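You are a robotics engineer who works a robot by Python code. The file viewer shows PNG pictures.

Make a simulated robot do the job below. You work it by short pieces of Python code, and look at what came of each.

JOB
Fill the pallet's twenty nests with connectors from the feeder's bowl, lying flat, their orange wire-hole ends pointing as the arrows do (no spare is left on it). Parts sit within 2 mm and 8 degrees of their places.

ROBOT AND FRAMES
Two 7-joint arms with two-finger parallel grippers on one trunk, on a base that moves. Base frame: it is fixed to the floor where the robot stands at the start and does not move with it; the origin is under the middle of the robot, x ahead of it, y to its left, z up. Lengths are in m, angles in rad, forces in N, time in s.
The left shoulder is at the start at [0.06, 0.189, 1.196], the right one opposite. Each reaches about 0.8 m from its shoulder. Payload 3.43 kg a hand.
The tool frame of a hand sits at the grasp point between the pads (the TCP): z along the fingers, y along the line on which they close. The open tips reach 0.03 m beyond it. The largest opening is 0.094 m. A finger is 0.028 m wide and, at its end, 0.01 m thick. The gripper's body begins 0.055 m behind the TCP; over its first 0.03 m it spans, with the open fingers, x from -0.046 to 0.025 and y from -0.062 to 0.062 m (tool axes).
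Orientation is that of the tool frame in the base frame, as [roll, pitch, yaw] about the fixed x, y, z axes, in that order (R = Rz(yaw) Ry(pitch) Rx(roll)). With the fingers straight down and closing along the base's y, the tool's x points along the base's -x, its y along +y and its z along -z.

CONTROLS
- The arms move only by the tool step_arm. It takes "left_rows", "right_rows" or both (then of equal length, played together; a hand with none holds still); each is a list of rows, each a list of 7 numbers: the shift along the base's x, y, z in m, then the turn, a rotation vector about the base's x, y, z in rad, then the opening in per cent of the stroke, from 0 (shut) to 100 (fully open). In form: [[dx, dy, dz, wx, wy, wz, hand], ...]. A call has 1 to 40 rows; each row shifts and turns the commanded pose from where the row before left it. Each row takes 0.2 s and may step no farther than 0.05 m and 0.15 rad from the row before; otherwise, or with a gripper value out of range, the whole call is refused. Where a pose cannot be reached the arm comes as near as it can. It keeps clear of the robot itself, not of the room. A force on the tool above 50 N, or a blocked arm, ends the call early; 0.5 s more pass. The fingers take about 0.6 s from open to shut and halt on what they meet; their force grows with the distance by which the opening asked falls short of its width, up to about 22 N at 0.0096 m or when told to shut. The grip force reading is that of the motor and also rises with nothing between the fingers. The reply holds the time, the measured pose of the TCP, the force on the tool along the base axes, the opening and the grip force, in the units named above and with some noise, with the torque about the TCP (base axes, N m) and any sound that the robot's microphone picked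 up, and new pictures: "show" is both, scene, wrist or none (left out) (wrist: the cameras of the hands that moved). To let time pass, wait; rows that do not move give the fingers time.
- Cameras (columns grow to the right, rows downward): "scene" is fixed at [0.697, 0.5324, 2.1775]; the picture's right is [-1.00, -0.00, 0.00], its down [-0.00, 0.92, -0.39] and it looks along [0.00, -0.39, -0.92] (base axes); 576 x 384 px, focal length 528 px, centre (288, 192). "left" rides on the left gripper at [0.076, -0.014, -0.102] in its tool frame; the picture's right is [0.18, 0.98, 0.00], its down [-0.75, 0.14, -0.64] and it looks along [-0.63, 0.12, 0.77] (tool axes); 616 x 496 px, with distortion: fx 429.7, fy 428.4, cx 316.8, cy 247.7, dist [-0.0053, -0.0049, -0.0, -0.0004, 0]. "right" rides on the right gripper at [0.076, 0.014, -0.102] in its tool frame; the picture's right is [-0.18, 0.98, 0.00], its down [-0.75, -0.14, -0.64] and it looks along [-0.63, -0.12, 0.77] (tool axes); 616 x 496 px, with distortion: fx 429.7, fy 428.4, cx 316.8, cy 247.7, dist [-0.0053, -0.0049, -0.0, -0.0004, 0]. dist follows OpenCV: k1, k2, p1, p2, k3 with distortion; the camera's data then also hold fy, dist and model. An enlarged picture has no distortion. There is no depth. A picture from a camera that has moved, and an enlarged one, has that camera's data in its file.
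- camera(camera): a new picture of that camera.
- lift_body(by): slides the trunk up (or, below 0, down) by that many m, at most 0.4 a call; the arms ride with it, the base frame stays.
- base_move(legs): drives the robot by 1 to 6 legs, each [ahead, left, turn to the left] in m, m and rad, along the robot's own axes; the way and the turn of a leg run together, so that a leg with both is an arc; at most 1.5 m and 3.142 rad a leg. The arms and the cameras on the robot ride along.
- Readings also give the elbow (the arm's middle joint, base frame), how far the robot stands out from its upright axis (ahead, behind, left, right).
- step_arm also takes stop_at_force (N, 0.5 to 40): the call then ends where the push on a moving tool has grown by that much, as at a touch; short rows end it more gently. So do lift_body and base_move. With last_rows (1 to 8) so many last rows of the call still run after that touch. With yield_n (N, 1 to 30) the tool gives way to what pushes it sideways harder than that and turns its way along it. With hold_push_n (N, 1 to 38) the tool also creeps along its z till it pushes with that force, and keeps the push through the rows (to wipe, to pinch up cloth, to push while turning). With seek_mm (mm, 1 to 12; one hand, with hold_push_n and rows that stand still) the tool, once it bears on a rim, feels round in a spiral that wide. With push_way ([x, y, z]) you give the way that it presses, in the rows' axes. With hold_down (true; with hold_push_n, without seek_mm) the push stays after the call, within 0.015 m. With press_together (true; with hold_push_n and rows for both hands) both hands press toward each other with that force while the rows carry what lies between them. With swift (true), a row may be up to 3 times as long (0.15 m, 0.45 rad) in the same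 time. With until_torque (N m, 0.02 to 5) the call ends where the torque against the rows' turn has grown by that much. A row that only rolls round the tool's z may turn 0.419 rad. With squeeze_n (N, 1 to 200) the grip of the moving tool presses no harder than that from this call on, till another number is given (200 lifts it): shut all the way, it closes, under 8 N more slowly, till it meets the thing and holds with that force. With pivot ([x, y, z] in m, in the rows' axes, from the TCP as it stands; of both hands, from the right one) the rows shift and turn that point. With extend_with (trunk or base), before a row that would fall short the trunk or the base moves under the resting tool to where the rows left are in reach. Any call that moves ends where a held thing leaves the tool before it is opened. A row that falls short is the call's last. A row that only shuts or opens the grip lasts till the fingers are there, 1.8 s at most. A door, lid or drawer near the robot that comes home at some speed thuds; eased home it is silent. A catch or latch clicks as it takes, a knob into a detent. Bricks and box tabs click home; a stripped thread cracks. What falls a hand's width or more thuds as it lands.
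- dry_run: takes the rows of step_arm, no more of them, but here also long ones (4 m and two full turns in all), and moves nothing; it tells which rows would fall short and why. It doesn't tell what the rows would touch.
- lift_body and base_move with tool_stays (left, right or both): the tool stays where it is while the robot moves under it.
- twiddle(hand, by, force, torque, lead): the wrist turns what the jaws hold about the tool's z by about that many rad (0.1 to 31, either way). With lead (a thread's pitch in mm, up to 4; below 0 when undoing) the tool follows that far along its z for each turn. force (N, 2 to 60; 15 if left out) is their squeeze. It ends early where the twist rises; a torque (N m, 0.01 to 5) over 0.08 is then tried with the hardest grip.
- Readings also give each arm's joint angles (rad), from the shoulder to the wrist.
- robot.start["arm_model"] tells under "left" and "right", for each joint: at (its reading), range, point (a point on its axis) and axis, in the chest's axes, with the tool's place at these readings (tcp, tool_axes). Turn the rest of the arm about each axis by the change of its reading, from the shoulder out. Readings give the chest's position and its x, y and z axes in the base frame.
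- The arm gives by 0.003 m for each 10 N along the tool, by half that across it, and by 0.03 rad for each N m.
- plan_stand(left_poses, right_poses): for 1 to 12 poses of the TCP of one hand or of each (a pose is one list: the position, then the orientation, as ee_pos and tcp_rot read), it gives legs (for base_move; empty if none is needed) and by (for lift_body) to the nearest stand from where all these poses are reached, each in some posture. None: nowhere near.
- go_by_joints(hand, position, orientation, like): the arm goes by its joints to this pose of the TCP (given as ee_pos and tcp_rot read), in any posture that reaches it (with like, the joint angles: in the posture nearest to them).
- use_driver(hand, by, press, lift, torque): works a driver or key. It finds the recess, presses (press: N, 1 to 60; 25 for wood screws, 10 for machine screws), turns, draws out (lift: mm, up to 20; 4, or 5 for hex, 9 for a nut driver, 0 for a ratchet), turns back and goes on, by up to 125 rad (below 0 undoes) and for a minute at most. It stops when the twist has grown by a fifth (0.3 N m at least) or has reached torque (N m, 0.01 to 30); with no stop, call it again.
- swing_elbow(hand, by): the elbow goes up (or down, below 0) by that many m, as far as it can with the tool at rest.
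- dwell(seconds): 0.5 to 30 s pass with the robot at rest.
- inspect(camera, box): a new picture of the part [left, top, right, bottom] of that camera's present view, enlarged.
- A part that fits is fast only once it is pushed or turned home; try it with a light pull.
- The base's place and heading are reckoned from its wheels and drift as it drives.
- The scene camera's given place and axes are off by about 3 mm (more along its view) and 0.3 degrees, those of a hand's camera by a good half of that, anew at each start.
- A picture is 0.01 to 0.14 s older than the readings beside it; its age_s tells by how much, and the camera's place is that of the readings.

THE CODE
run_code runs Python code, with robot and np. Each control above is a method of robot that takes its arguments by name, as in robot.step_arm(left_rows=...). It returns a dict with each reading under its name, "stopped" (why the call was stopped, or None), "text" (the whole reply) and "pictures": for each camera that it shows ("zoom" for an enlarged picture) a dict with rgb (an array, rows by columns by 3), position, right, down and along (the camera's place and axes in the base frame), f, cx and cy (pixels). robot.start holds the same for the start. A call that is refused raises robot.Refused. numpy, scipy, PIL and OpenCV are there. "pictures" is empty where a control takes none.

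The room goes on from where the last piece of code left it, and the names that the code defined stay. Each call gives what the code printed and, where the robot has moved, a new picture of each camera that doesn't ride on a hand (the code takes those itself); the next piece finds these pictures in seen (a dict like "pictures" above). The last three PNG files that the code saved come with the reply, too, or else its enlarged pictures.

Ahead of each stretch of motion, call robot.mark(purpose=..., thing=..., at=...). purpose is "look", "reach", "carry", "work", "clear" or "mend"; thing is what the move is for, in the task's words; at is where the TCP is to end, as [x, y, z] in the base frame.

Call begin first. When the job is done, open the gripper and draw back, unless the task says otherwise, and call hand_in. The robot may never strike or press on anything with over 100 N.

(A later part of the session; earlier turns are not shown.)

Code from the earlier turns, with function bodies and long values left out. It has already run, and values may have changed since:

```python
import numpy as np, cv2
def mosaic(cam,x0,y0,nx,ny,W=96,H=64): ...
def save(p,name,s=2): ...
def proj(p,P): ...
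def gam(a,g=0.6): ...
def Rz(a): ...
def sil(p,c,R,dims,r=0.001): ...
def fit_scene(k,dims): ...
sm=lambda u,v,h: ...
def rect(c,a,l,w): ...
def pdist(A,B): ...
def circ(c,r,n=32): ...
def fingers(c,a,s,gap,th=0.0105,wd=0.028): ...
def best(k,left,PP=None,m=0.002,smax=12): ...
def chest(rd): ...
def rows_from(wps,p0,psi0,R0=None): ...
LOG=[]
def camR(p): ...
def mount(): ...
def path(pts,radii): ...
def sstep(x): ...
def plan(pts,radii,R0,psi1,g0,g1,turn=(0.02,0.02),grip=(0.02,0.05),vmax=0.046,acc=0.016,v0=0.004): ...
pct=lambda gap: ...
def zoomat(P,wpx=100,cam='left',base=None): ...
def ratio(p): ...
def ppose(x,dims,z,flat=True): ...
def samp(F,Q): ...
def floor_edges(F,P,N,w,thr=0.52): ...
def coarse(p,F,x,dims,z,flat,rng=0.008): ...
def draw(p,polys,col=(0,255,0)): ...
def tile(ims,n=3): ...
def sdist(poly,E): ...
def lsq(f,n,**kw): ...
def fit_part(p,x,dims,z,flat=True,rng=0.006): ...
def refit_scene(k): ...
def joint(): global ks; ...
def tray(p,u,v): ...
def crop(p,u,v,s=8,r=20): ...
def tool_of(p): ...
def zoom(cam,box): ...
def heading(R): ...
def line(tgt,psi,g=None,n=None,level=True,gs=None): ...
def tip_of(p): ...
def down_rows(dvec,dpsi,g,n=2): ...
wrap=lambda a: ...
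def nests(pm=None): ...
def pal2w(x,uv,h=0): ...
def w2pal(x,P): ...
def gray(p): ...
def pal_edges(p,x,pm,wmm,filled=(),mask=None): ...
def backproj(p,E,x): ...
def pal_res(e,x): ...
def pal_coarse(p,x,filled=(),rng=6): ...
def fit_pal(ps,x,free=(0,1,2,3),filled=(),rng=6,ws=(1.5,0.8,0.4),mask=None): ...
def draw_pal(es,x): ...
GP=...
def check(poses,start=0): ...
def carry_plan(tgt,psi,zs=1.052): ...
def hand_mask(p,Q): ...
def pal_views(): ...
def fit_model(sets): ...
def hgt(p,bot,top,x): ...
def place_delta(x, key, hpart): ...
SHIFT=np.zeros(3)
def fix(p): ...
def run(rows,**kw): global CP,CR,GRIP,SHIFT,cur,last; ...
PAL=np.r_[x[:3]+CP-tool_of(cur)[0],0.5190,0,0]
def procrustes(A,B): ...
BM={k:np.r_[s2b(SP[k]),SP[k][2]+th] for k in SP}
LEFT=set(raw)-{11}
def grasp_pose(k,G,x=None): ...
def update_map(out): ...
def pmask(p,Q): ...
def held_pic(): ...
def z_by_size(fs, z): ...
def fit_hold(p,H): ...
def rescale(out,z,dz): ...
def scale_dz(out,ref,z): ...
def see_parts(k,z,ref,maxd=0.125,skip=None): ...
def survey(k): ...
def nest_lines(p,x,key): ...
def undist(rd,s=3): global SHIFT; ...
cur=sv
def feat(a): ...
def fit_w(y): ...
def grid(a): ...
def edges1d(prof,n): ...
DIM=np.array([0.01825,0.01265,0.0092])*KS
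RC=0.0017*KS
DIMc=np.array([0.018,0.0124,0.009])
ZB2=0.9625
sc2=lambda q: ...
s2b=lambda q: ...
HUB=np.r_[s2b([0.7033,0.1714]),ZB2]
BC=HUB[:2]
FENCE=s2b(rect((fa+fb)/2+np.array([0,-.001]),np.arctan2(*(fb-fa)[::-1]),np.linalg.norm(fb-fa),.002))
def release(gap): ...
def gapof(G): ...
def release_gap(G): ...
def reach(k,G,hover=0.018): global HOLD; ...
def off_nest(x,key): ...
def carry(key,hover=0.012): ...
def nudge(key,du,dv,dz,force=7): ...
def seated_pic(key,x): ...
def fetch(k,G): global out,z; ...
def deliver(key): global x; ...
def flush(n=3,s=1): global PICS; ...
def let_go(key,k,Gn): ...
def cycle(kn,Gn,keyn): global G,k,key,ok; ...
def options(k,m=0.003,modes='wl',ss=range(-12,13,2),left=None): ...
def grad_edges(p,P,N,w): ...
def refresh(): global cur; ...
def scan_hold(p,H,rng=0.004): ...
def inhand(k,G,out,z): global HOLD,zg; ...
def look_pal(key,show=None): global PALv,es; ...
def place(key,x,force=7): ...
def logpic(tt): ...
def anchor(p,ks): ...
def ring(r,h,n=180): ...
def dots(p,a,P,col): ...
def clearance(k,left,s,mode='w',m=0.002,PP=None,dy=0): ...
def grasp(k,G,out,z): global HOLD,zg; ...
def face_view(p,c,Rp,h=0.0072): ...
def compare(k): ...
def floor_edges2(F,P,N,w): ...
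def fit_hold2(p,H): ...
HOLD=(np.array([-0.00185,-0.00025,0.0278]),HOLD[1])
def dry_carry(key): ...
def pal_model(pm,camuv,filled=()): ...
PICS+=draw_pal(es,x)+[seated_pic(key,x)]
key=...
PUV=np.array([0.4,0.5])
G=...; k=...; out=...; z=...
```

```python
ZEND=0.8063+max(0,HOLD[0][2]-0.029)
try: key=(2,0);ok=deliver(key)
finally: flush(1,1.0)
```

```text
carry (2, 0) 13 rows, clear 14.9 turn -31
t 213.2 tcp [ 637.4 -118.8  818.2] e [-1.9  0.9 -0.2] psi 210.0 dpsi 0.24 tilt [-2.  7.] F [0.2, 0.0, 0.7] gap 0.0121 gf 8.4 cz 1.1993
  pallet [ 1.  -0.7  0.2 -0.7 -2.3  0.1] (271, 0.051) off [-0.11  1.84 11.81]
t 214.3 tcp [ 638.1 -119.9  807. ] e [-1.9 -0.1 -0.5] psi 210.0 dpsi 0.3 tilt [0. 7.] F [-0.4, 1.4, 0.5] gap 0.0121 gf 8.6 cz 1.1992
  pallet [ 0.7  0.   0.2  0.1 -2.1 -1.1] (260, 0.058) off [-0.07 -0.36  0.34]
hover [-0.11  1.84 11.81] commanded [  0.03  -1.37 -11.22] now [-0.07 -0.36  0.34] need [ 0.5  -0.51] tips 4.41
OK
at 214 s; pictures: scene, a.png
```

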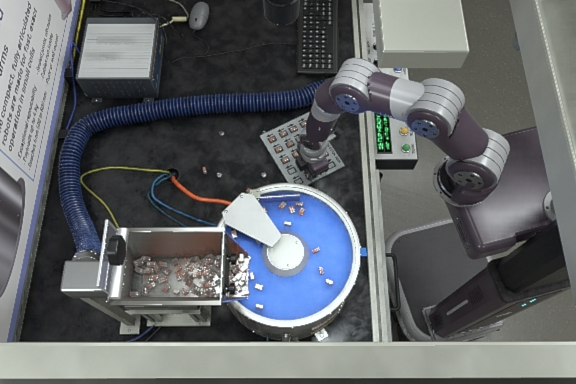

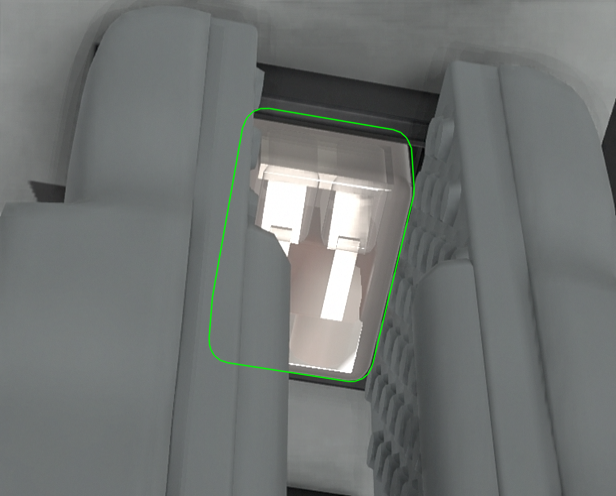

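```python
options(3,m=0.002,modes='l',ss=range(10,17));options(2,m=0.002,modes='w',ss=range(-15,-8),left=LEFT-{3});options(2,m=0.002,modes='w',ss=range(-15,-8))
options(15,m=0.0028,modes='w',ss=range(-12,1,2))
print({j:(BM[j]*[1000,1000,57.3]).round(1).tolist() for j in LEFT})
ims=[undist(LOG[int(np.argmin([abs(rd['t']-tt) for rd,_ in LOG]))][0],2) for tt in (162.7,184.9,73.5,149.6)]
HP=ims
save(np.vstack([np.hstack([gam(i['rgb'][:680],.8) for i in ims[:2]]),np.hstack([gam(i['rgb'][:680],.8) for i in ims[2:]])]),'a.png',0.8)
```

```text
3 71 l 10:-1.4(31) 11:-0.4(31) 12:0.6(31) 13:1.6(31) 14:2.6(31) 15:3.6(31) 16:4.6(31)
2 290 w -15:-0.5(32) -14:0.4(32) -13:1.3(32) -12:1.3(31) -11:0.4(31) -10:-0.4(31) -9:-1.3(31)
2 290 w -15:-8.7(3) -14:-8.7(3) -13:-8.7(3) -12:-8.7(3) -11:-8.7(3) -10:-8.7(3) -9:-8.7(3)
15 343 w -12:12.4(37) -10:10.4(37) -8:8.4(37) -6:6.4(37) -4:4.4(37) -2:2.4(37) 0:0.4(37)
{1: [714.6, 53.4, 50.7], 2: [691.0, 64.5, -69.6], 3: [667.3, 69.3, 70.5], 15: [765.0, 256.7, -17.1], 31: [673.6, 50.3, -9.9], 32: [701.3, 102.0, -4.6], 33: [633.0, 167.8, 27.3], 34: [621.4, 217.2, 103.2], 35: [602.1, 243.2, 158.3], 36: [761.5, 302.2, -8.9], 37: [781.3, 232.4, -77.8]}
at 214 s; pictures: a.png
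```

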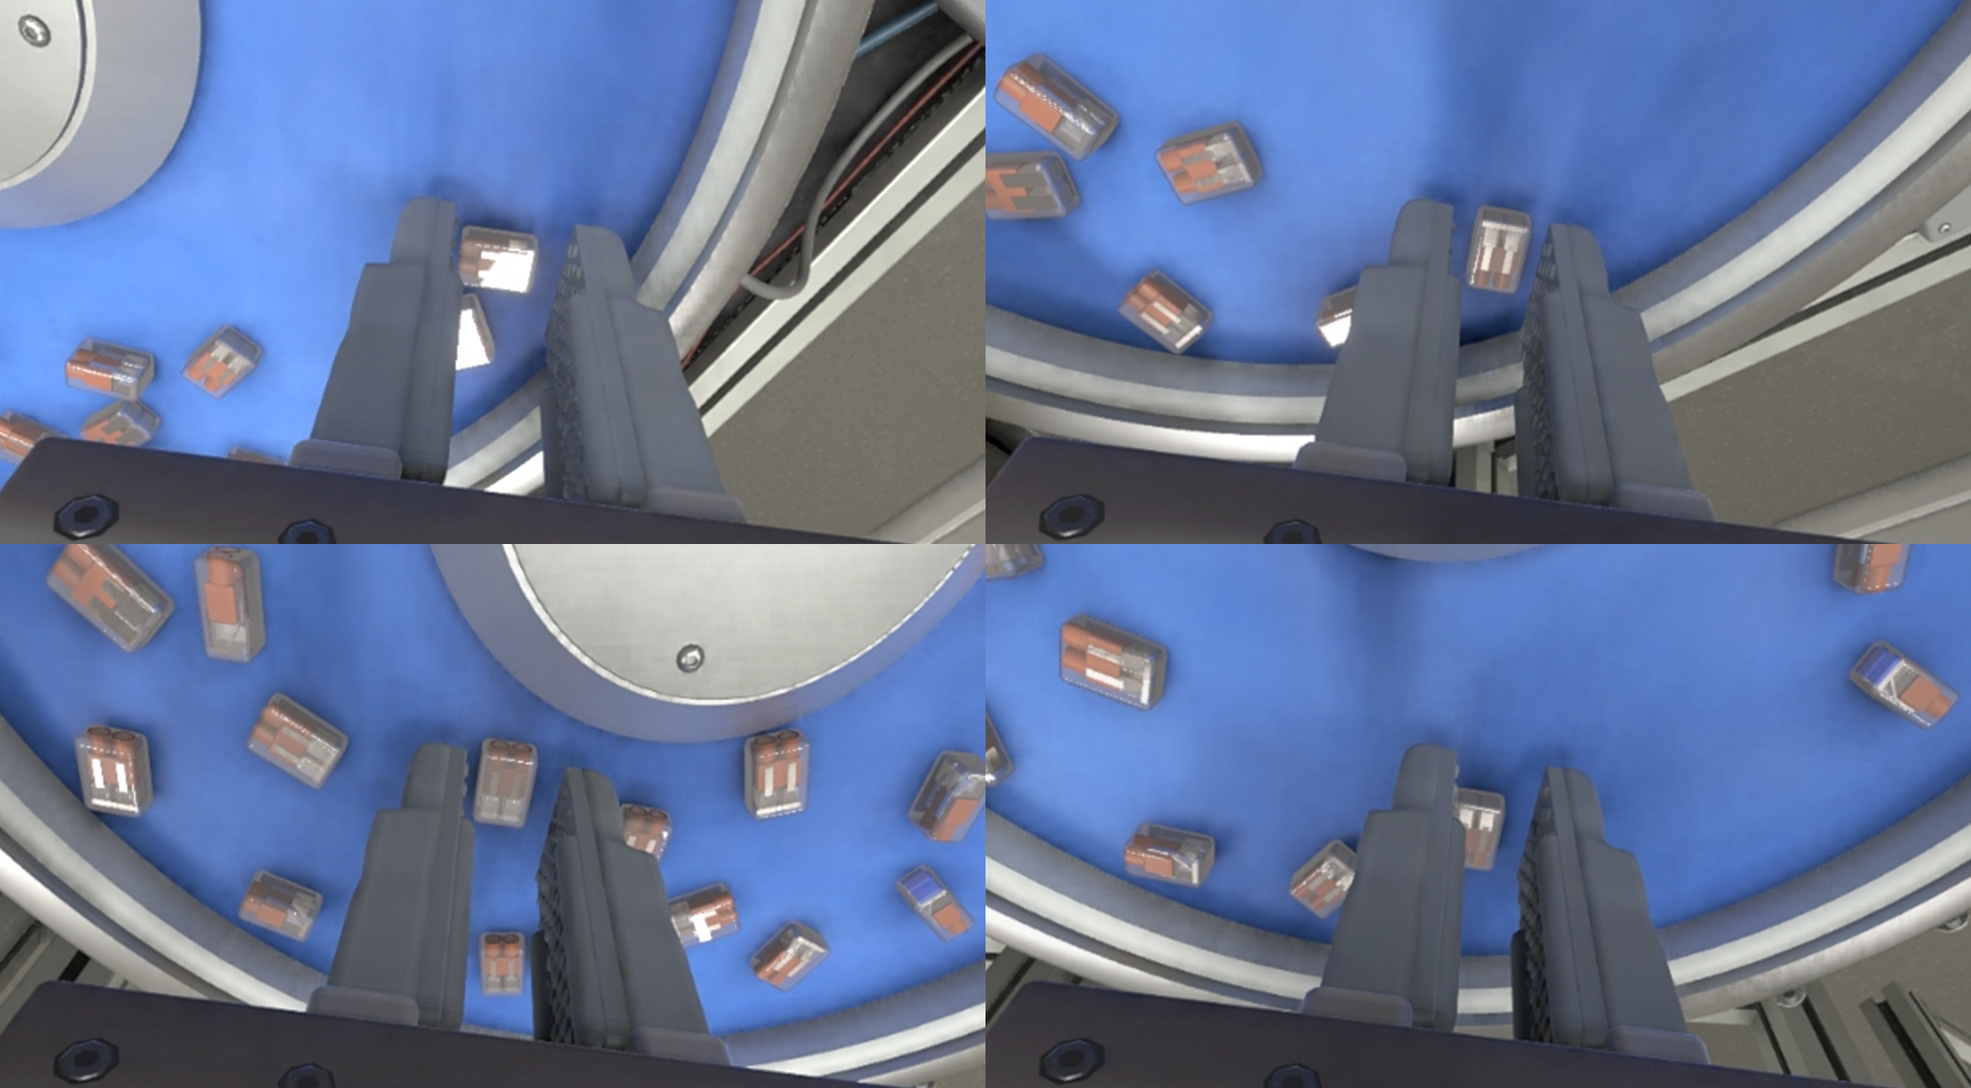

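```python
import inspect as _i
print(LEFT, {kk:(np.array(BM[kk])*[1000,1000,57.3]).round(1).tolist() for kk in BM if kk in LEFT})
print(BC, ZB2, SHIFT, DIM, DIMc)
```

```text
{1, 2, 3, 15, 31, 32, 33, 34, 35, 36, 37} {1: [714.6, 53.4, 50.7], 2: [691.0, 64.5, -69.6], 3: [667.3, 69.3, 70.5], 15: [765.0, 256.7, -17.1], 31: [673.6, 50.3, -9.9], 32: [701.3, 102.0, -4.6], 33: [633.0, 167.8, 27.3], 34: [621.4, 217.2, 103.2], 35: [602.1, 243.2, 158.3], 36: [761.5, 302.2, -8.9], 37: [781.3, 232.4, -77.8]}
[0.7045 0.1749] 0.9625 [0.0019 0.0001 0.0005] [0.0181 0.0126 0.0091] [0.018  0.0124 0.009 ]
at 214 s; pictures: none, as the robot has not moved
```

```python
mz=mosaic('scene',236,232,2,2) if False else None
z0=robot.inspect(camera='scene',box=[200,60,392,188])['pictures']['zoom']
r0=robot.camera(camera='scene')['pictures']['scene']
print(proj(r0,np.array([0.7045,0.1749,0.9625])))
u,v=proj(r0,np.array([0.7045,0.1749,0.9625]))
mz=mosaic('scene',int(u-96),int(v-96),2,3)
save(mz['rgb'],'a.png',1)
options(3,m=0.002,modes='lw',ss=range(-14,15,1))
options(2,m=0.002,modes='lw',ss=range(-14,15,1),left=LEFT-{3})
options(15,m=0.0028,modes='lw',ss=range(-14,15,2))
```

```text
[285.1226 255.0402]
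3 71 l -14:-10.7(31) -13:-10.7(31) -12:-10.7(31) -11:-10.7(31) -10:-10.7(31) -9:-10.7(31) -8:-10.7(31) -7:-10.7(31) -6:-10.7(31) -5:-10.7(31) -4:-10.7(31) -3:-10.7(31) -2:-10.7(31) -1:-10.6(31) 0:-10.5(31) 1:-10.3(31) 2:-9.4(31) 3:-8.4(31) 4:-7.4(31) 5:-6.4(31) 6:-5.4(31) 7:-4.4(31) 8:-3.4(31) 9:-2.4(31) 10:-1.4(31) 11:-0.4(31) 12:0.6(31) 13:1.6(31) 14:2.6(31)
3 71 w -14:-13.6(31) -13:-13.6(31) -12:-13.6(31) -11:-13.6(31) -10:-13.6(31) -9:-12.7(31) -8:-11.7(31) -7:-10.8(31) -6:-9.8(31) -5:-8.8(31) -4:-7.8(31) -3:-6.8(31) -2:-5.8(31) -1:-5.3(2) 0:-5.3(2) 1:-5.3(2) 2:-5.3(2) 3:-5.3(2) 4:-5.3(2) 5:-5.3(2) 6:-5.3(2) 7:-5.3(2) 8:-5.3(2) 9:-5.3(2) 10:-5.3(2) 11:-5.3(2) 12:-5.3(2) 13:-5.3(2) 14:-5.3(2)
2 290 l -14:-8.2(fence) -13:-7.9(fence) -12:-7.7(fence) -11:-7.4(fence) -10:-7.1(fence) -9:-6.9(fence) -8:-6.6(fence) -7:-6.3(fence) -6:-6.1(fence) -5:-5.8(fence) -4:-5.5(fence) -3:-5.3(fence) -2:-5.0(fence) -1:-5.7(1) 0:-6.5(1) 1:-7.0(1) 2:-7.5(1) 3:-8.0(1) 4:-8.6(1) 5:-9.1(1) 6:-9.6(1) 7:-10.1(1) 8:-10.6(1) 9:-11.1(1) 10:-11.6(1) 11:-12.1(1) 12:-12.6(1) 13:-12.8(1) 14:-12.8(1)
2 290 w -14:0.4(32) -13:1.3(32) -12:1.3(31) -11:0.4(31) -10:-0.4(31) -9:-1.3(31) -8:-2.2(31) -7:-3.0(31) -6:-3.9(31) -5:-4.7(31) -4:-5.6(31) -3:-6.5(31) -2:-7.3(31) -1:-7.5(31) 0:-7.5(31) 1:-7.5(31) 2:-7.5(31) 3:-7.5(31) 4:-7.5(31) 5:-7.5(31) 6:-7.6(1) 7:-8.5(1) 8:-9.3(1) 9:-10.2(1) 10:-11.1(1) 11:-11.4(1) 12:-11.4(1) 13:-11.4(1) 14:-11.4(1)
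15 343 l -14:-7.9(37) -12:-7.9(37) -10:-7.9(37) -8:-7.9(37) -6:-7.9(37) -4:-7.9(37) -2:-6.7(37) 0:-4.9(37) 2:-3.2(37) 4:-1.4(37) 6:0.4(37) 8:2.4(37) 10:4.4(37) 12:6.4(37) 14:8.4(37)
15 343 w -14:14.4(37) -12:12.4(37) -10:10.4(37) -8:8.4(37) -6:6.4(37) -4:4.4(37) -2:2.4(37) 0:0.4(37) 2:-1.6(37) 4:-3.6(37) 6:-5.6(37) 8:-7.6(37) 10:-9.6(37) 12:-11.1(37) 14:-11.1(37)
at 214 s; pictures: a.png
```

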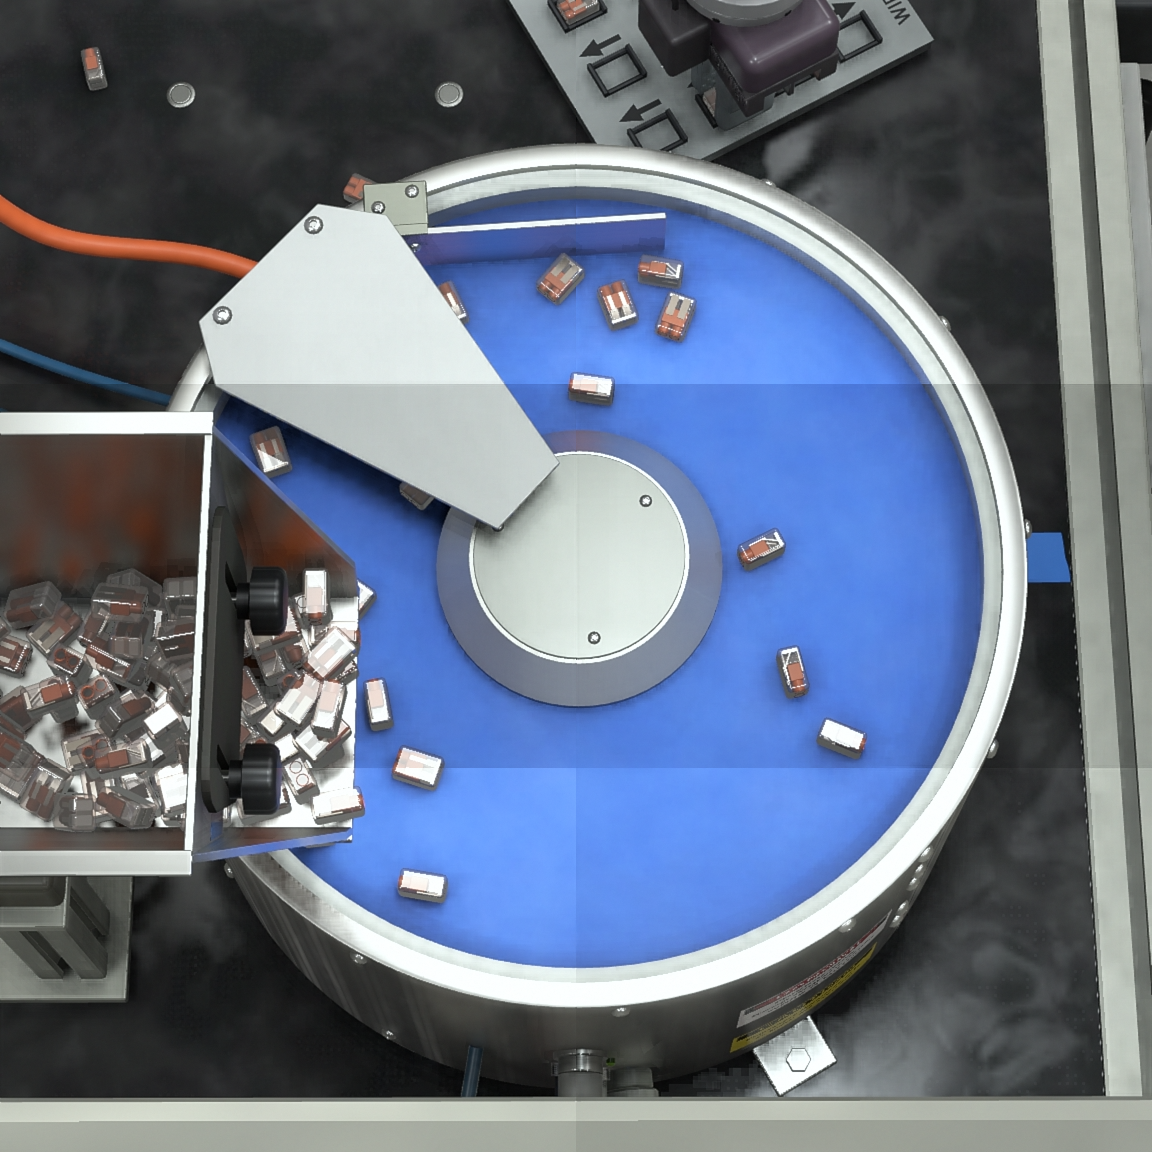

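```python
PICS.clear()
try:
    Gn=dict(mode='l',s=0.0128,m=0.002,psi=161,mincl=0.0008)
    let_go(key,k,Gn);k,G=3,Gn;ok=False
    reach(k,G);out,z=survey(k);f=out[k];PICS.append(draw(f['p'],[sil(f['p'],*ppose(f['x'],DIM,z),RC)]))
    print({j:(o_['x']*[1000,1000,57.3]).round(1).tolist() for j,o_ in out.items()})
    PICS.append(cur['rgb'])
finally:
    flush(2,1)
```

```text
t 215.4 tcp [ 638.1 -119.9  807. ] e [-1.2  0.  -1.3] psi 210.0 dpsi 0.29 tilt [-3. -2.] F [1.0, 0.0, -0.2] gap 0.0178 gf 0.2 cz 1.1993
  pallet [ 0.   0.1 -0.3 -0.4 -3.4  1.2] (243, 0.055) off [ 0.21 -0.91  0.02]
reach 3 12 rows, clear 23.8 gap 22.0 turn -49
t 218.4 tcp [ 656.3   73.  1010.5] e [-0.1  0.5 -2. ] psi 160.6 dpsi 0.11 tilt [-0.  3.] F [-0.4, -1.1, 0.1] gap 0.0219 gf 0.0 cz 1.2001
survey [3] dz size 1.30 scale None -> 1.17 res 0.00 floor 964.7 | part 3 [ 1.3 -0.3  0.1] 97 0.081
{3: [668.7, 69.0, 70.6]}
at 218 s; pictures: scene, a.png
```

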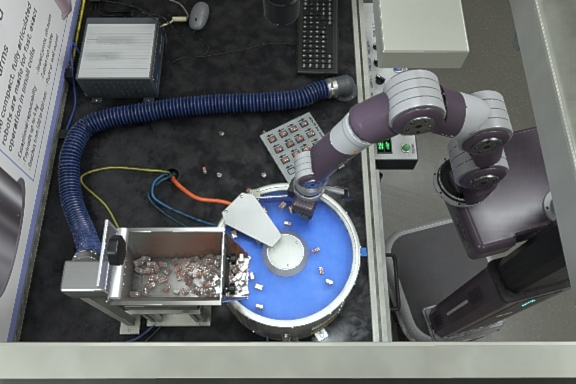

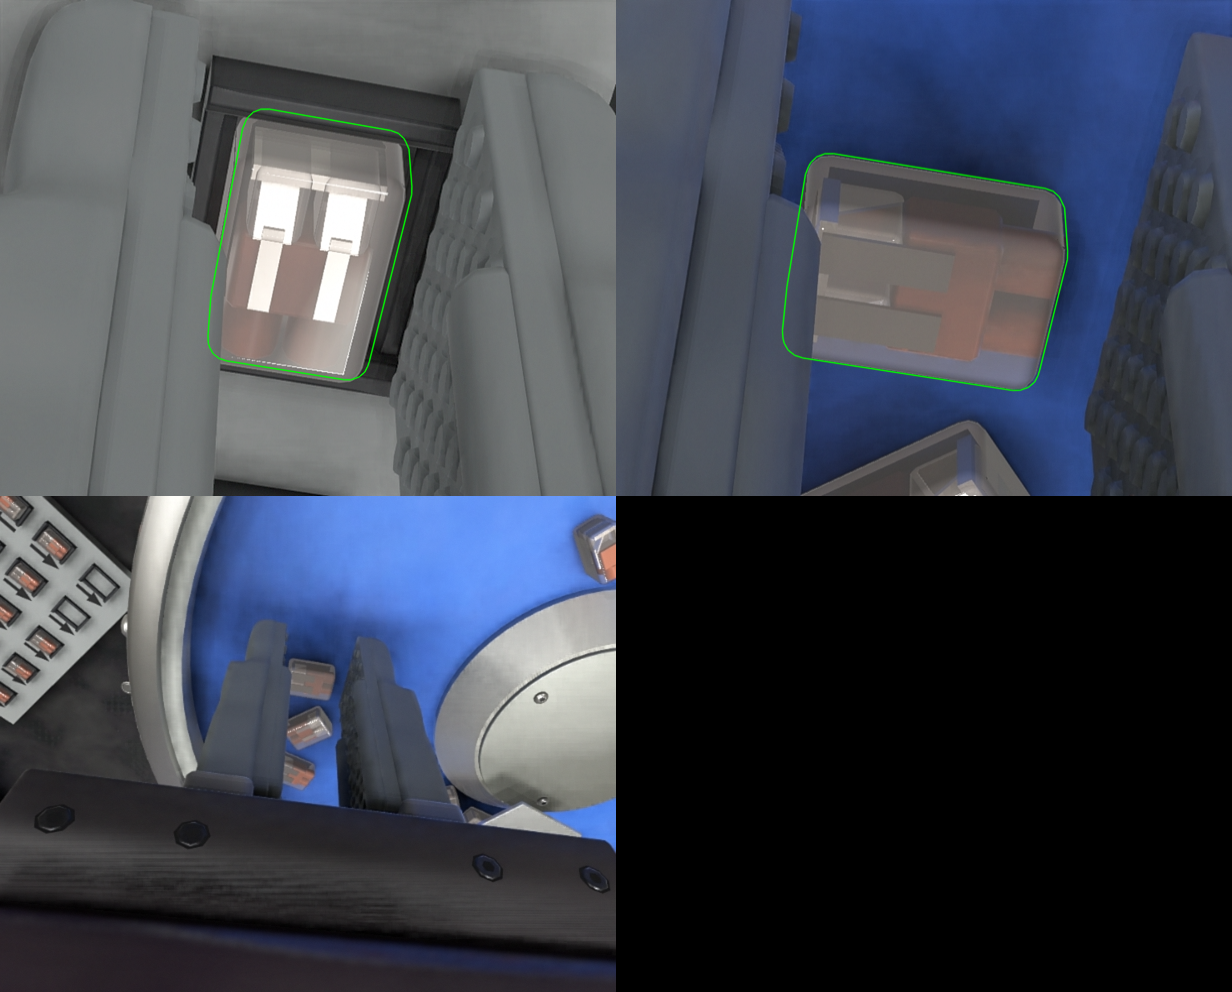

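```python
print(out[3]['x'], z, tip_of(cur))
```

```text
[0.6687 0.069  1.2322] 0.9646695831072108 [0.6563 0.0731 0.9805]
at 218 s; pictures: none, as the robot has not moved
```

```python
PICS.clear()
try:
    grasp(k,G,out,z)
    PICS.append(cur['rgb'])
    key=(3,1)
    for t_ in dry_carry(key): print(t_)
finally:
    flush(2,1)
```

```text
clearance 1.4 31 delta [  0.2   0.1 -11.7] -0.0
t 220.6 tcp [656.5  73.1 998.8] e [ 0.4  0.2 -0.3] psi 160.6 dpsi 0.15 tilt [-0.  4.] F [-0.3, -0.1, 0.6] gap 0.0177 gf 7.6 cz 1.2001
in hand [-11.92   0.    28.65] at prior depth [-11.89   0.    28.6 ] expected x -12.89 [True, True]
([0.657, 0.073, 1.01], 160, np.float64(22.4))
([0.657, 0.072, 1.035], 160, np.float64(21.7))
([0.661, 0.043, 1.058], 159, np.float64(30.6))
([0.668, 0.0, 1.053], 154, np.float64(26.3))
([0.675, -0.042, 1.042], 148, np.float64(15.1))
([0.68, -0.076, 1.016], 141, np.float64(35.6))
([0.684, -0.098, 0.978], 135, np.float64(41.3))
([0.686, -0.112, 0.937], 128, np.float64(31.7))
([0.687, -0.119, 0.894], 122, np.float64(29.9))
([0.687, -0.122, 0.854], 120, np.float64(29.8))
([0.688, -0.123, 0.828], 120, np.float64(30.4))
([0.688, -0.123, 0.817], 120, np.float64(30.4))
at 221 s; pictures: scene, a.png
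```

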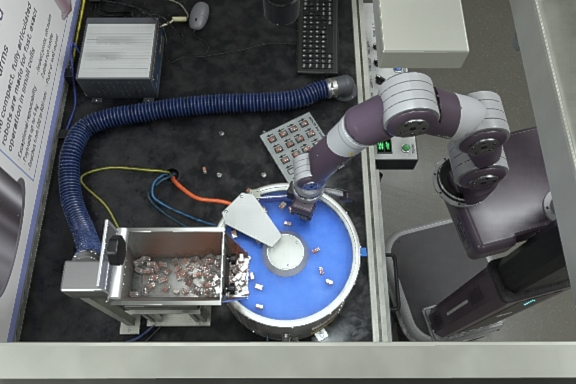

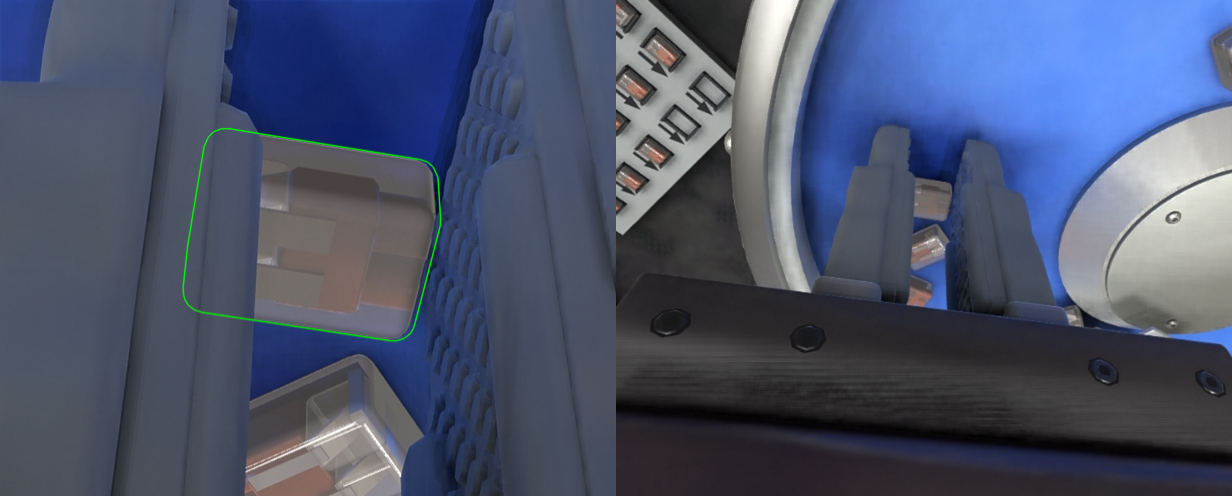

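```python
PICS.clear()
try:
    ZEND=0.8063+max(0,HOLD[0][2]-0.029)
    ok=deliver(key)
finally:
    flush(2,1)
```

```text
carry (3, 1) 12 rows, clear 15.1 turn -41
t 223.5 tcp [ 687.6 -122.8  817.3] e [ 0.5 -0.3 -1.6] psi 120.2 dpsi 0.43 tilt [1. 2.] F [-0.7, -0.9, 0.7] gap 0.0177 gf 7.4 cz 1.1999
  pallet [ 1.1  1.1  0.   1.2 -1.2  2.5] (258, 0.054) off [-0.95  0.04 10.47]
t 224.6 tcp [ 687.9 -122.7  807. ] e [ 1.   0.3 -1.4] psi 120.1 dpsi 0.4 tilt [-0.  0.] F [-0.4, 0.8, 0.2] gap 0.0177 gf 7.9 cz 1.1999
  pallet [ 0.5  0.8 -0.7  0.7 -2.5  2.8] (215, 0.049) off [-0.02 -0.12  1.29]
hover [-0.95  0.04 10.47] commanded [  0.35  -0.13 -10.27] now [-0.02 -0.12  1.29] need [0.77 0.49] tips 4.44
OK
at 225 s; pictures: scene, a.png
```

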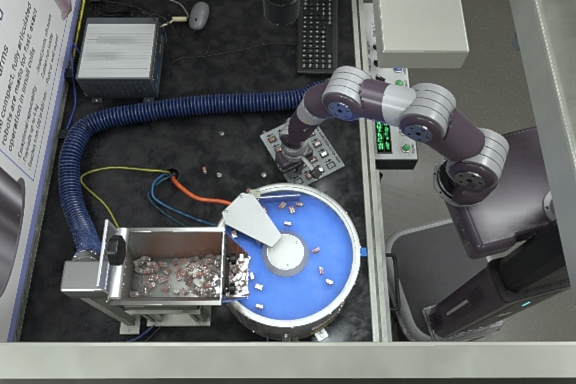

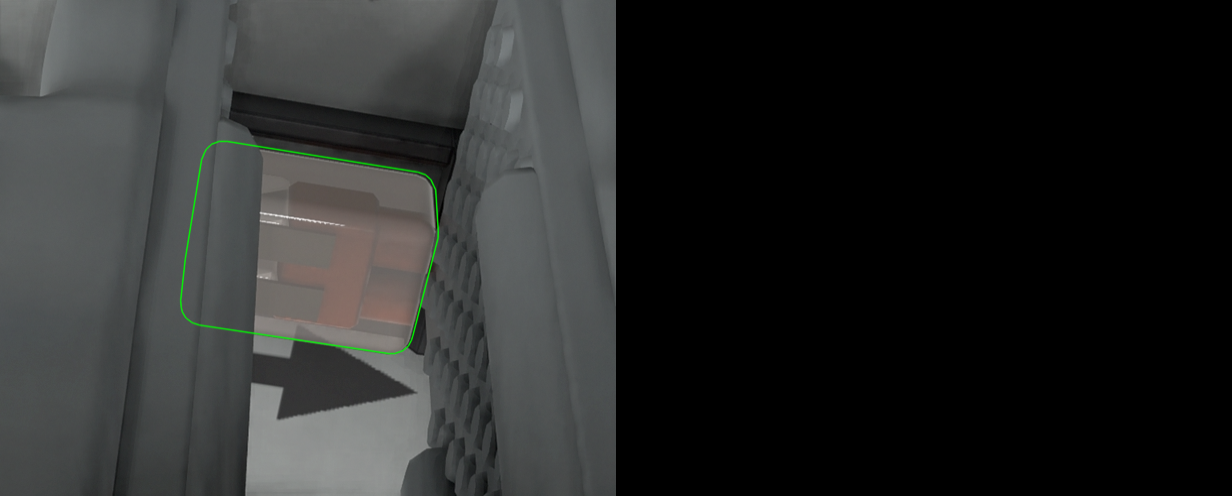

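```python
PICS.clear()
try:
    zz=zoom('scene',[256,186,320,229]);PICS.append(zz['rgb'])
    for s_ in (-0.0135,-0.013,-0.0125,-0.012,-0.0115):
        print(s_,[(dy_,round(clearance(2,LEFT,s_,'w',0.002,dy=dy_/1000)[0]*1000,1),clearance(2,LEFT,s_,'w',0.002,dy=dy_/1000)[1]) for dy_ in (-0.5,0,0.5)])
    Gn=dict(mode='w',s=-0.0125,m=0.002,psi=290,mincl=0.0008)
    let_go(key,k,Gn);k,G=2,Gn;ok=False
    reach(k,G);out,z=survey(k);f=out[k];PICS.append(draw(f['p'],[sil(f['p'],*ppose(f['x'],DIM,z),RC)]))
    print({j:(o_['x']*[1000,1000,57.3]).round(1).tolist() for j,o_ in out.items()})
    PICS.append(cur['rgb'])
finally:
    flush(2,1)
```

```text
-0.0135 [(-0.5, np.float64(1.1), 32), (0, np.float64(0.9), 32), (0.5, np.float64(0.6), 32)]
-0.013 [(-0.5, np.float64(1.5), 32), (0, np.float64(1.3), 32), (0.5, np.float64(1.1), 32)]
-0.0125 [(-0.5, np.float64(1.5), 31), (0, np.float64(1.7), 31), (0.5, np.float64(1.5), 32)]
-0.012 [(-0.5, np.float64(1.0), 31), (0, np.float64(1.3), 31), (0.5, np.float64(1.6), 31)]
-0.0115 [(-0.5, np.float64(0.6), 31), (0, np.float64(0.9), 31), (0.5, np.float64(1.1), 31)]
t 225.2 tcp [ 687.9 -122.7  807. ] e [-0.5 -2.1 -1.4] psi 120.0 dpsi 0.3 tilt [-1.  3.] F [0.0, -0.4, 0.4] gap 0.0237 gf 0.0 cz 1.1999
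  pallet [ 0.4  1.7 -0.4 -1.2 -1.7  2.6] (195, 0.053) off [-0.39 -0.73  0.89]
reach 2 26 rows, clear 14.8 gap 16.4 turn 171
t 231.0 tcp [ 687.7   75.7 1010.5] e [-1.8 -2.4  0.9] psi 290.4 dpsi 0.08 tilt [-3. -2.] F [0.3, -0.1, -1.1] gap 0.0165 gf 0.1 cz 1.1998
survey [2] dz size 0.50 scale None -> 0.45 res 0.00 floor 962.5 | part 2 [ 1.7  1.7 -0. ] 115 0.034
{2: [692.7, 66.2, -69.7]}
at 231 s; pictures: scene, a.png
```

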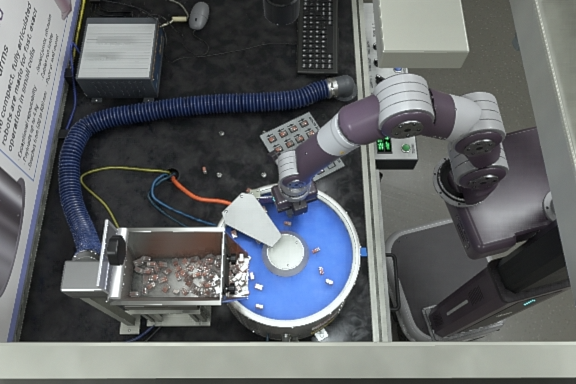

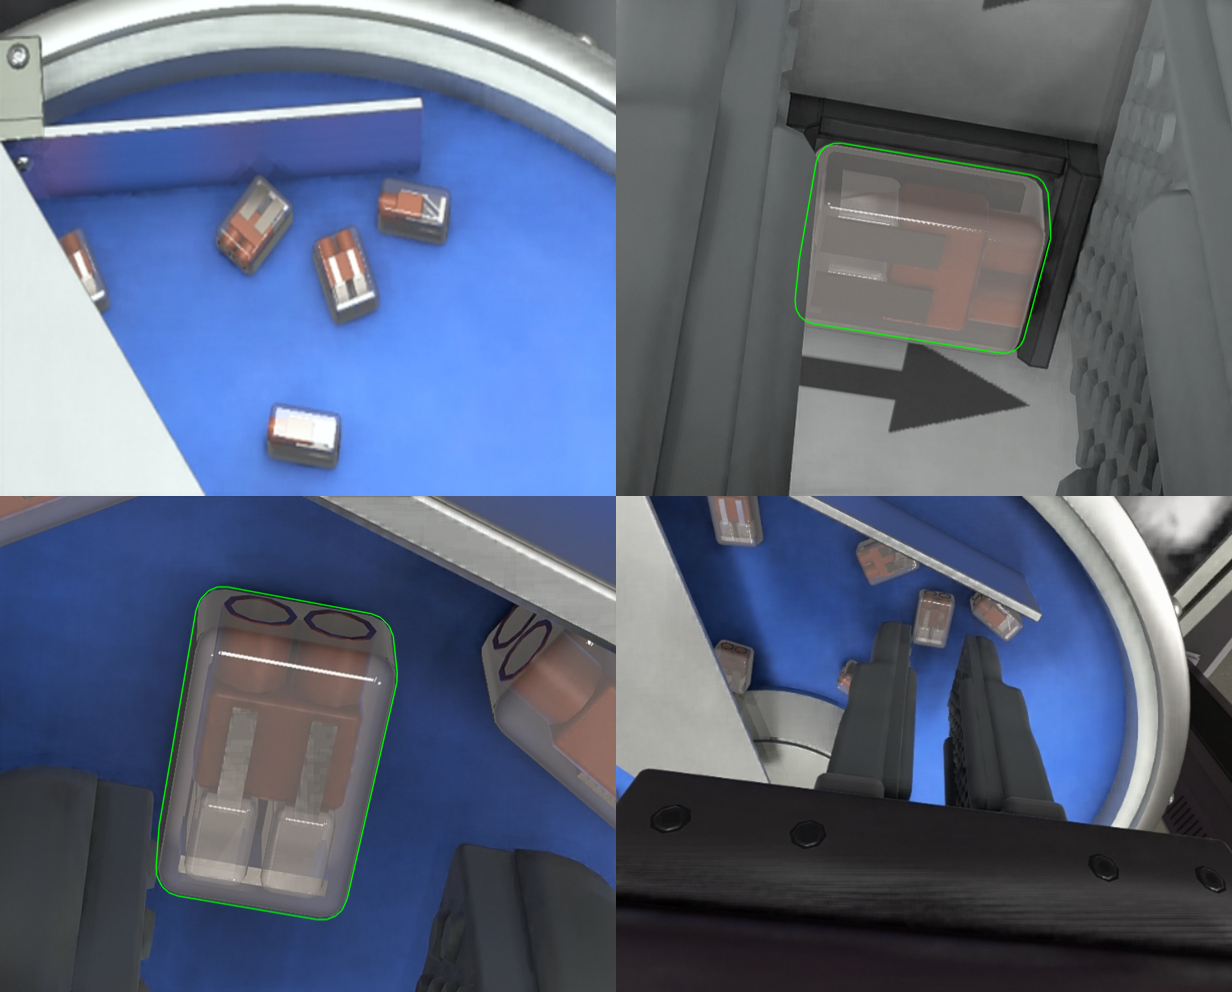

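```python
PICS.clear()
try:
    HOVER2=cur
    zc=zoom('left',[0,0,250,201]);PICS.append(zc['rgb'])
    grasp(k,G,out,z)
    PICS.append(cur['rgb'])
    key=(0,0)
    for t_ in dry_carry(key): print(t_)
finally:
    flush(2,1)
```

```text
clearance 1.7 31 delta [  0.6   1.9 -12.9] -0.1
t 232.8 tcp [688.3  77.6 997.6] e [-1.8 -1.7  0.3] psi 290.4 dpsi 0.14 tilt [-6. -2.] F [-0.7, 0.3, -0.4] gap 0.0119 gf 8.4 cz 1.1998
in hand [11.85  0.   29.63] at prior depth [12.24  0.   28.6 ] expected x 12.17 [True, True]
([0.688, 0.078, 1.009], 290, np.float64(29.3))
([0.688, 0.077, 1.034], 290, np.float64(32.0))
([0.677, 0.052, 1.058], 289, np.float64(31.2))
([0.661, 0.017, 1.057], 282, np.float64(29.8))
([0.65, -0.009, 1.053], 274, np.float64(25.8))
([0.638, -0.035, 1.047], 267, np.float64(20.0))
([0.627, -0.059, 1.037], 259, np.float64(44.8))
([0.617, -0.081, 1.022], 251, np.float64(71.7))
([0.609, -0.101, 1.002], 244, np.float64(65.3))
([0.602, -0.116, 0.979], 236, np.float64(72.8))
([0.597, -0.127, 0.954], 228, np.float64(78.2))
([0.593, -0.136, 0.926], 221, np.float64(81.3))
([0.59, -0.142, 0.893], 213, np.float64(83.9))
([0.589, -0.146, 0.854], 210, np.float64(86.5))
([0.588, -0.147, 0.829], 210, np.float64(87.3))
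([0.588, -0.147, 0.818], 210, np.float64(87.4))
at 233 s; pictures: scene, a.png
```

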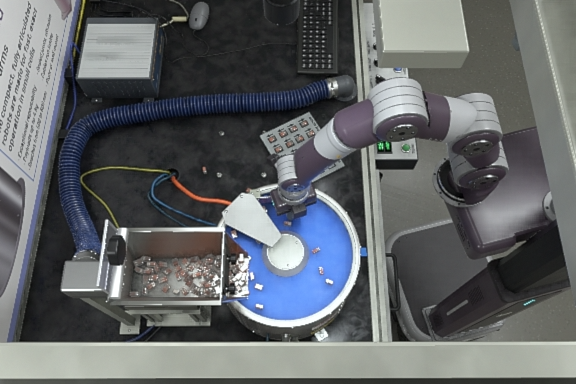

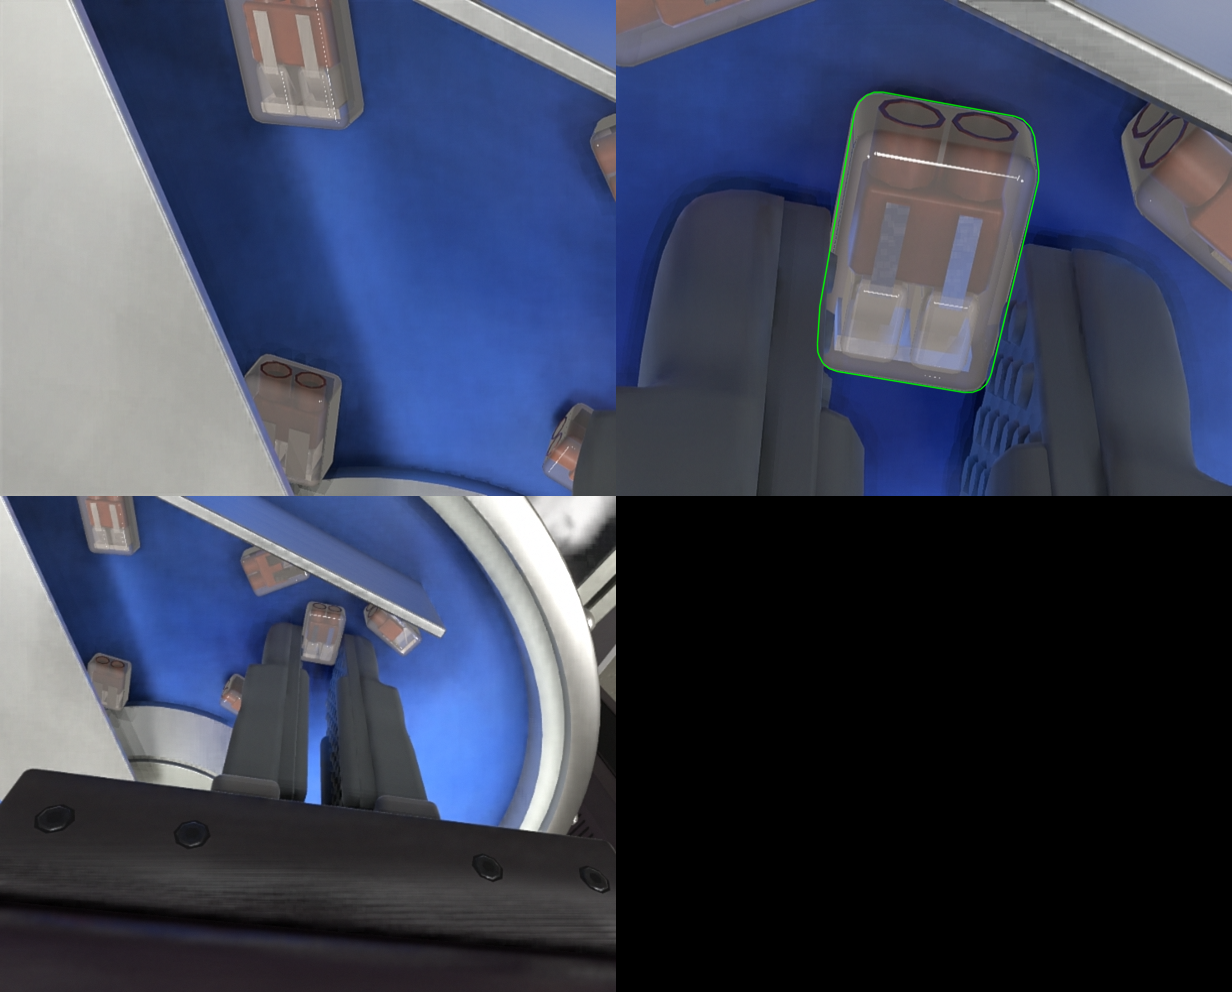

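```python
PICS.clear()
try:
    GRASP2=cur
    Z2=[zoom('left',[30,0,200,137]),zoom('left',[0,0,250,201]),zoom('left',[200,20,470,237])]
    ZEND=0.8063+max(0,HOLD[0][2]-0.029)
    ok=deliver(key)
finally:
    flush(2,1)
```

```text
carry (0, 0) 16 rows, clear 20.0 turn -81
t 236.4 tcp [ 588.3 -146.8  818. ] e [ 0.1 -0.5 -1.6] psi 210.3 dpsi 0.53 tilt [-2.  3.] F [0.3, 0.3, -0.1] gap 0.0119 gf 8.7 cz 1.2007
  pallet [-0.9  1.5 -0.6  0.4 -4.2  0.9] (256, 0.005) off [ 0.36 -1.28 11.08]
t 237.3 tcp [ 587.9 -146.4  807.1] e [-0.9  0.8 -0.6] psi 209.8 dpsi 0.59 tilt [-2.  5.] F [0.0, 0.5, -0.5] gap 0.0119 gf 8.7 cz 1.2007
  pallet [-0.1  0.9 -0.3  1.1 -3.1 -0.1] (216, 0.011) off [-0.02  0.36  0.93]
hover [ 0.36 -1.28 11.08] commanded [ -0.13   0.52 -10.92] now [-0.02  0.36  0.93] need [0.29 0.66] tips 4.83
OK
at 237 s; pictures: scene, a.png
```

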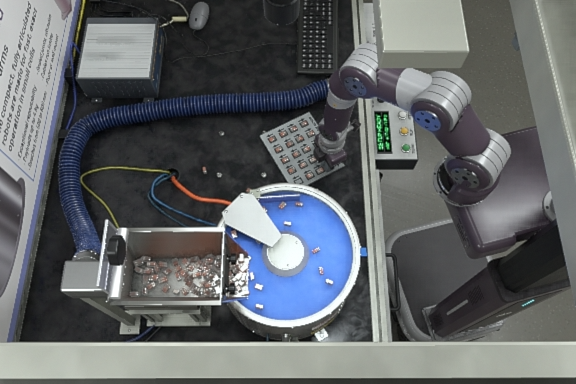

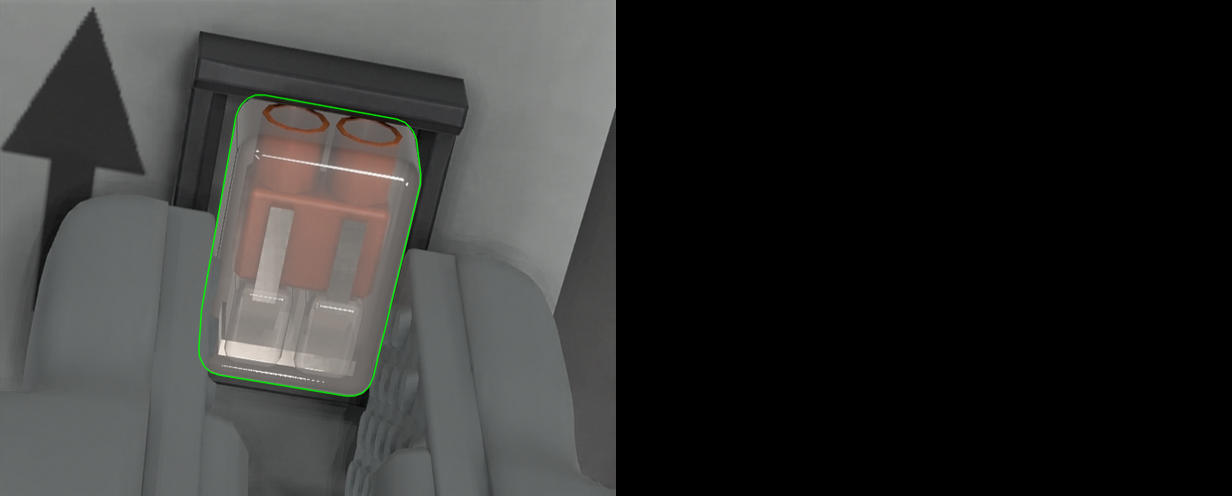

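```python
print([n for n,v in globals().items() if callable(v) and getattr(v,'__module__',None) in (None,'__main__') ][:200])
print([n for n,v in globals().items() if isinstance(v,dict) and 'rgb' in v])
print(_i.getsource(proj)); 
print(GP.shape, GP.min(0), GP.max(0)); print(FENCE, HUB)
mz=mosaic('scene',208,168,1,1)
sA=zoom('scene',[220,184,300,237]); sB=zoom('scene',[204,232,300,296]); 
save(np.vstack([sA['rgb'],sB['rgb']]),'a.png',2)
print(sA['rgb'].shape,sB['rgb'].shape)
```

```text
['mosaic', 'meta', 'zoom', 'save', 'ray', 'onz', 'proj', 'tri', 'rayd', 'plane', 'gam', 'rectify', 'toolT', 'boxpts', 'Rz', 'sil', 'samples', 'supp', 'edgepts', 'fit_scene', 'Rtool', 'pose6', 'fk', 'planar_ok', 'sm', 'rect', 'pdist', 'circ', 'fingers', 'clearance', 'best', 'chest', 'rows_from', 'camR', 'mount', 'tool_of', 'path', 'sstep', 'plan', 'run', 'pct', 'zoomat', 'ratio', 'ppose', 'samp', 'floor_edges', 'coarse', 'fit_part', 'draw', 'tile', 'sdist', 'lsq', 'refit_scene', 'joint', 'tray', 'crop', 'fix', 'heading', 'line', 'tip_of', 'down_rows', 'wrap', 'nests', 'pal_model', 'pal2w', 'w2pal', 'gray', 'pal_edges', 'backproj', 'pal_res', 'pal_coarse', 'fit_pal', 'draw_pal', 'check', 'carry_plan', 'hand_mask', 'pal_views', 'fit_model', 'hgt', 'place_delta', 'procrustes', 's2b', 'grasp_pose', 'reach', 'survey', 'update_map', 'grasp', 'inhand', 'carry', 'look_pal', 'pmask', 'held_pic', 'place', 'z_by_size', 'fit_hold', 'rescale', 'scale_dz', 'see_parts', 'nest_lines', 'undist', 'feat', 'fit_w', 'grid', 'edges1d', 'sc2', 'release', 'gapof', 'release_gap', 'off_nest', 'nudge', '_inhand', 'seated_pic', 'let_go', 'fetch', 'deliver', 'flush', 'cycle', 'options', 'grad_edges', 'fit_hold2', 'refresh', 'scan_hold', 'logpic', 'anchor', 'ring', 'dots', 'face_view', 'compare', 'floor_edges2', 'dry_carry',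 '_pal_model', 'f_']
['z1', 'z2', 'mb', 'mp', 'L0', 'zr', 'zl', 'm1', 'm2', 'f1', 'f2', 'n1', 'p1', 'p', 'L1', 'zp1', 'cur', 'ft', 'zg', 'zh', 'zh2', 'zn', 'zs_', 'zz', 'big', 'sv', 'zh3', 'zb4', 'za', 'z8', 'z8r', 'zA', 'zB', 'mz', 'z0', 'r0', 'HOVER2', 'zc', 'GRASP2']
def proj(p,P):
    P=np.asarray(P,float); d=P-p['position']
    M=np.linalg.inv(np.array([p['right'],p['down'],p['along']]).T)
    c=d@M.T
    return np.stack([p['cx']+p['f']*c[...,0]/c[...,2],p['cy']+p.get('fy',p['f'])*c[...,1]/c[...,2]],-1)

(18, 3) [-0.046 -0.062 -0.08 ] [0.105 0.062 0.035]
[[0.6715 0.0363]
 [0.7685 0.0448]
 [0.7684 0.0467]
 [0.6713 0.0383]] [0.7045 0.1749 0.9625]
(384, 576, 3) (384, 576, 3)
at 237 s; pictures: a.png
```

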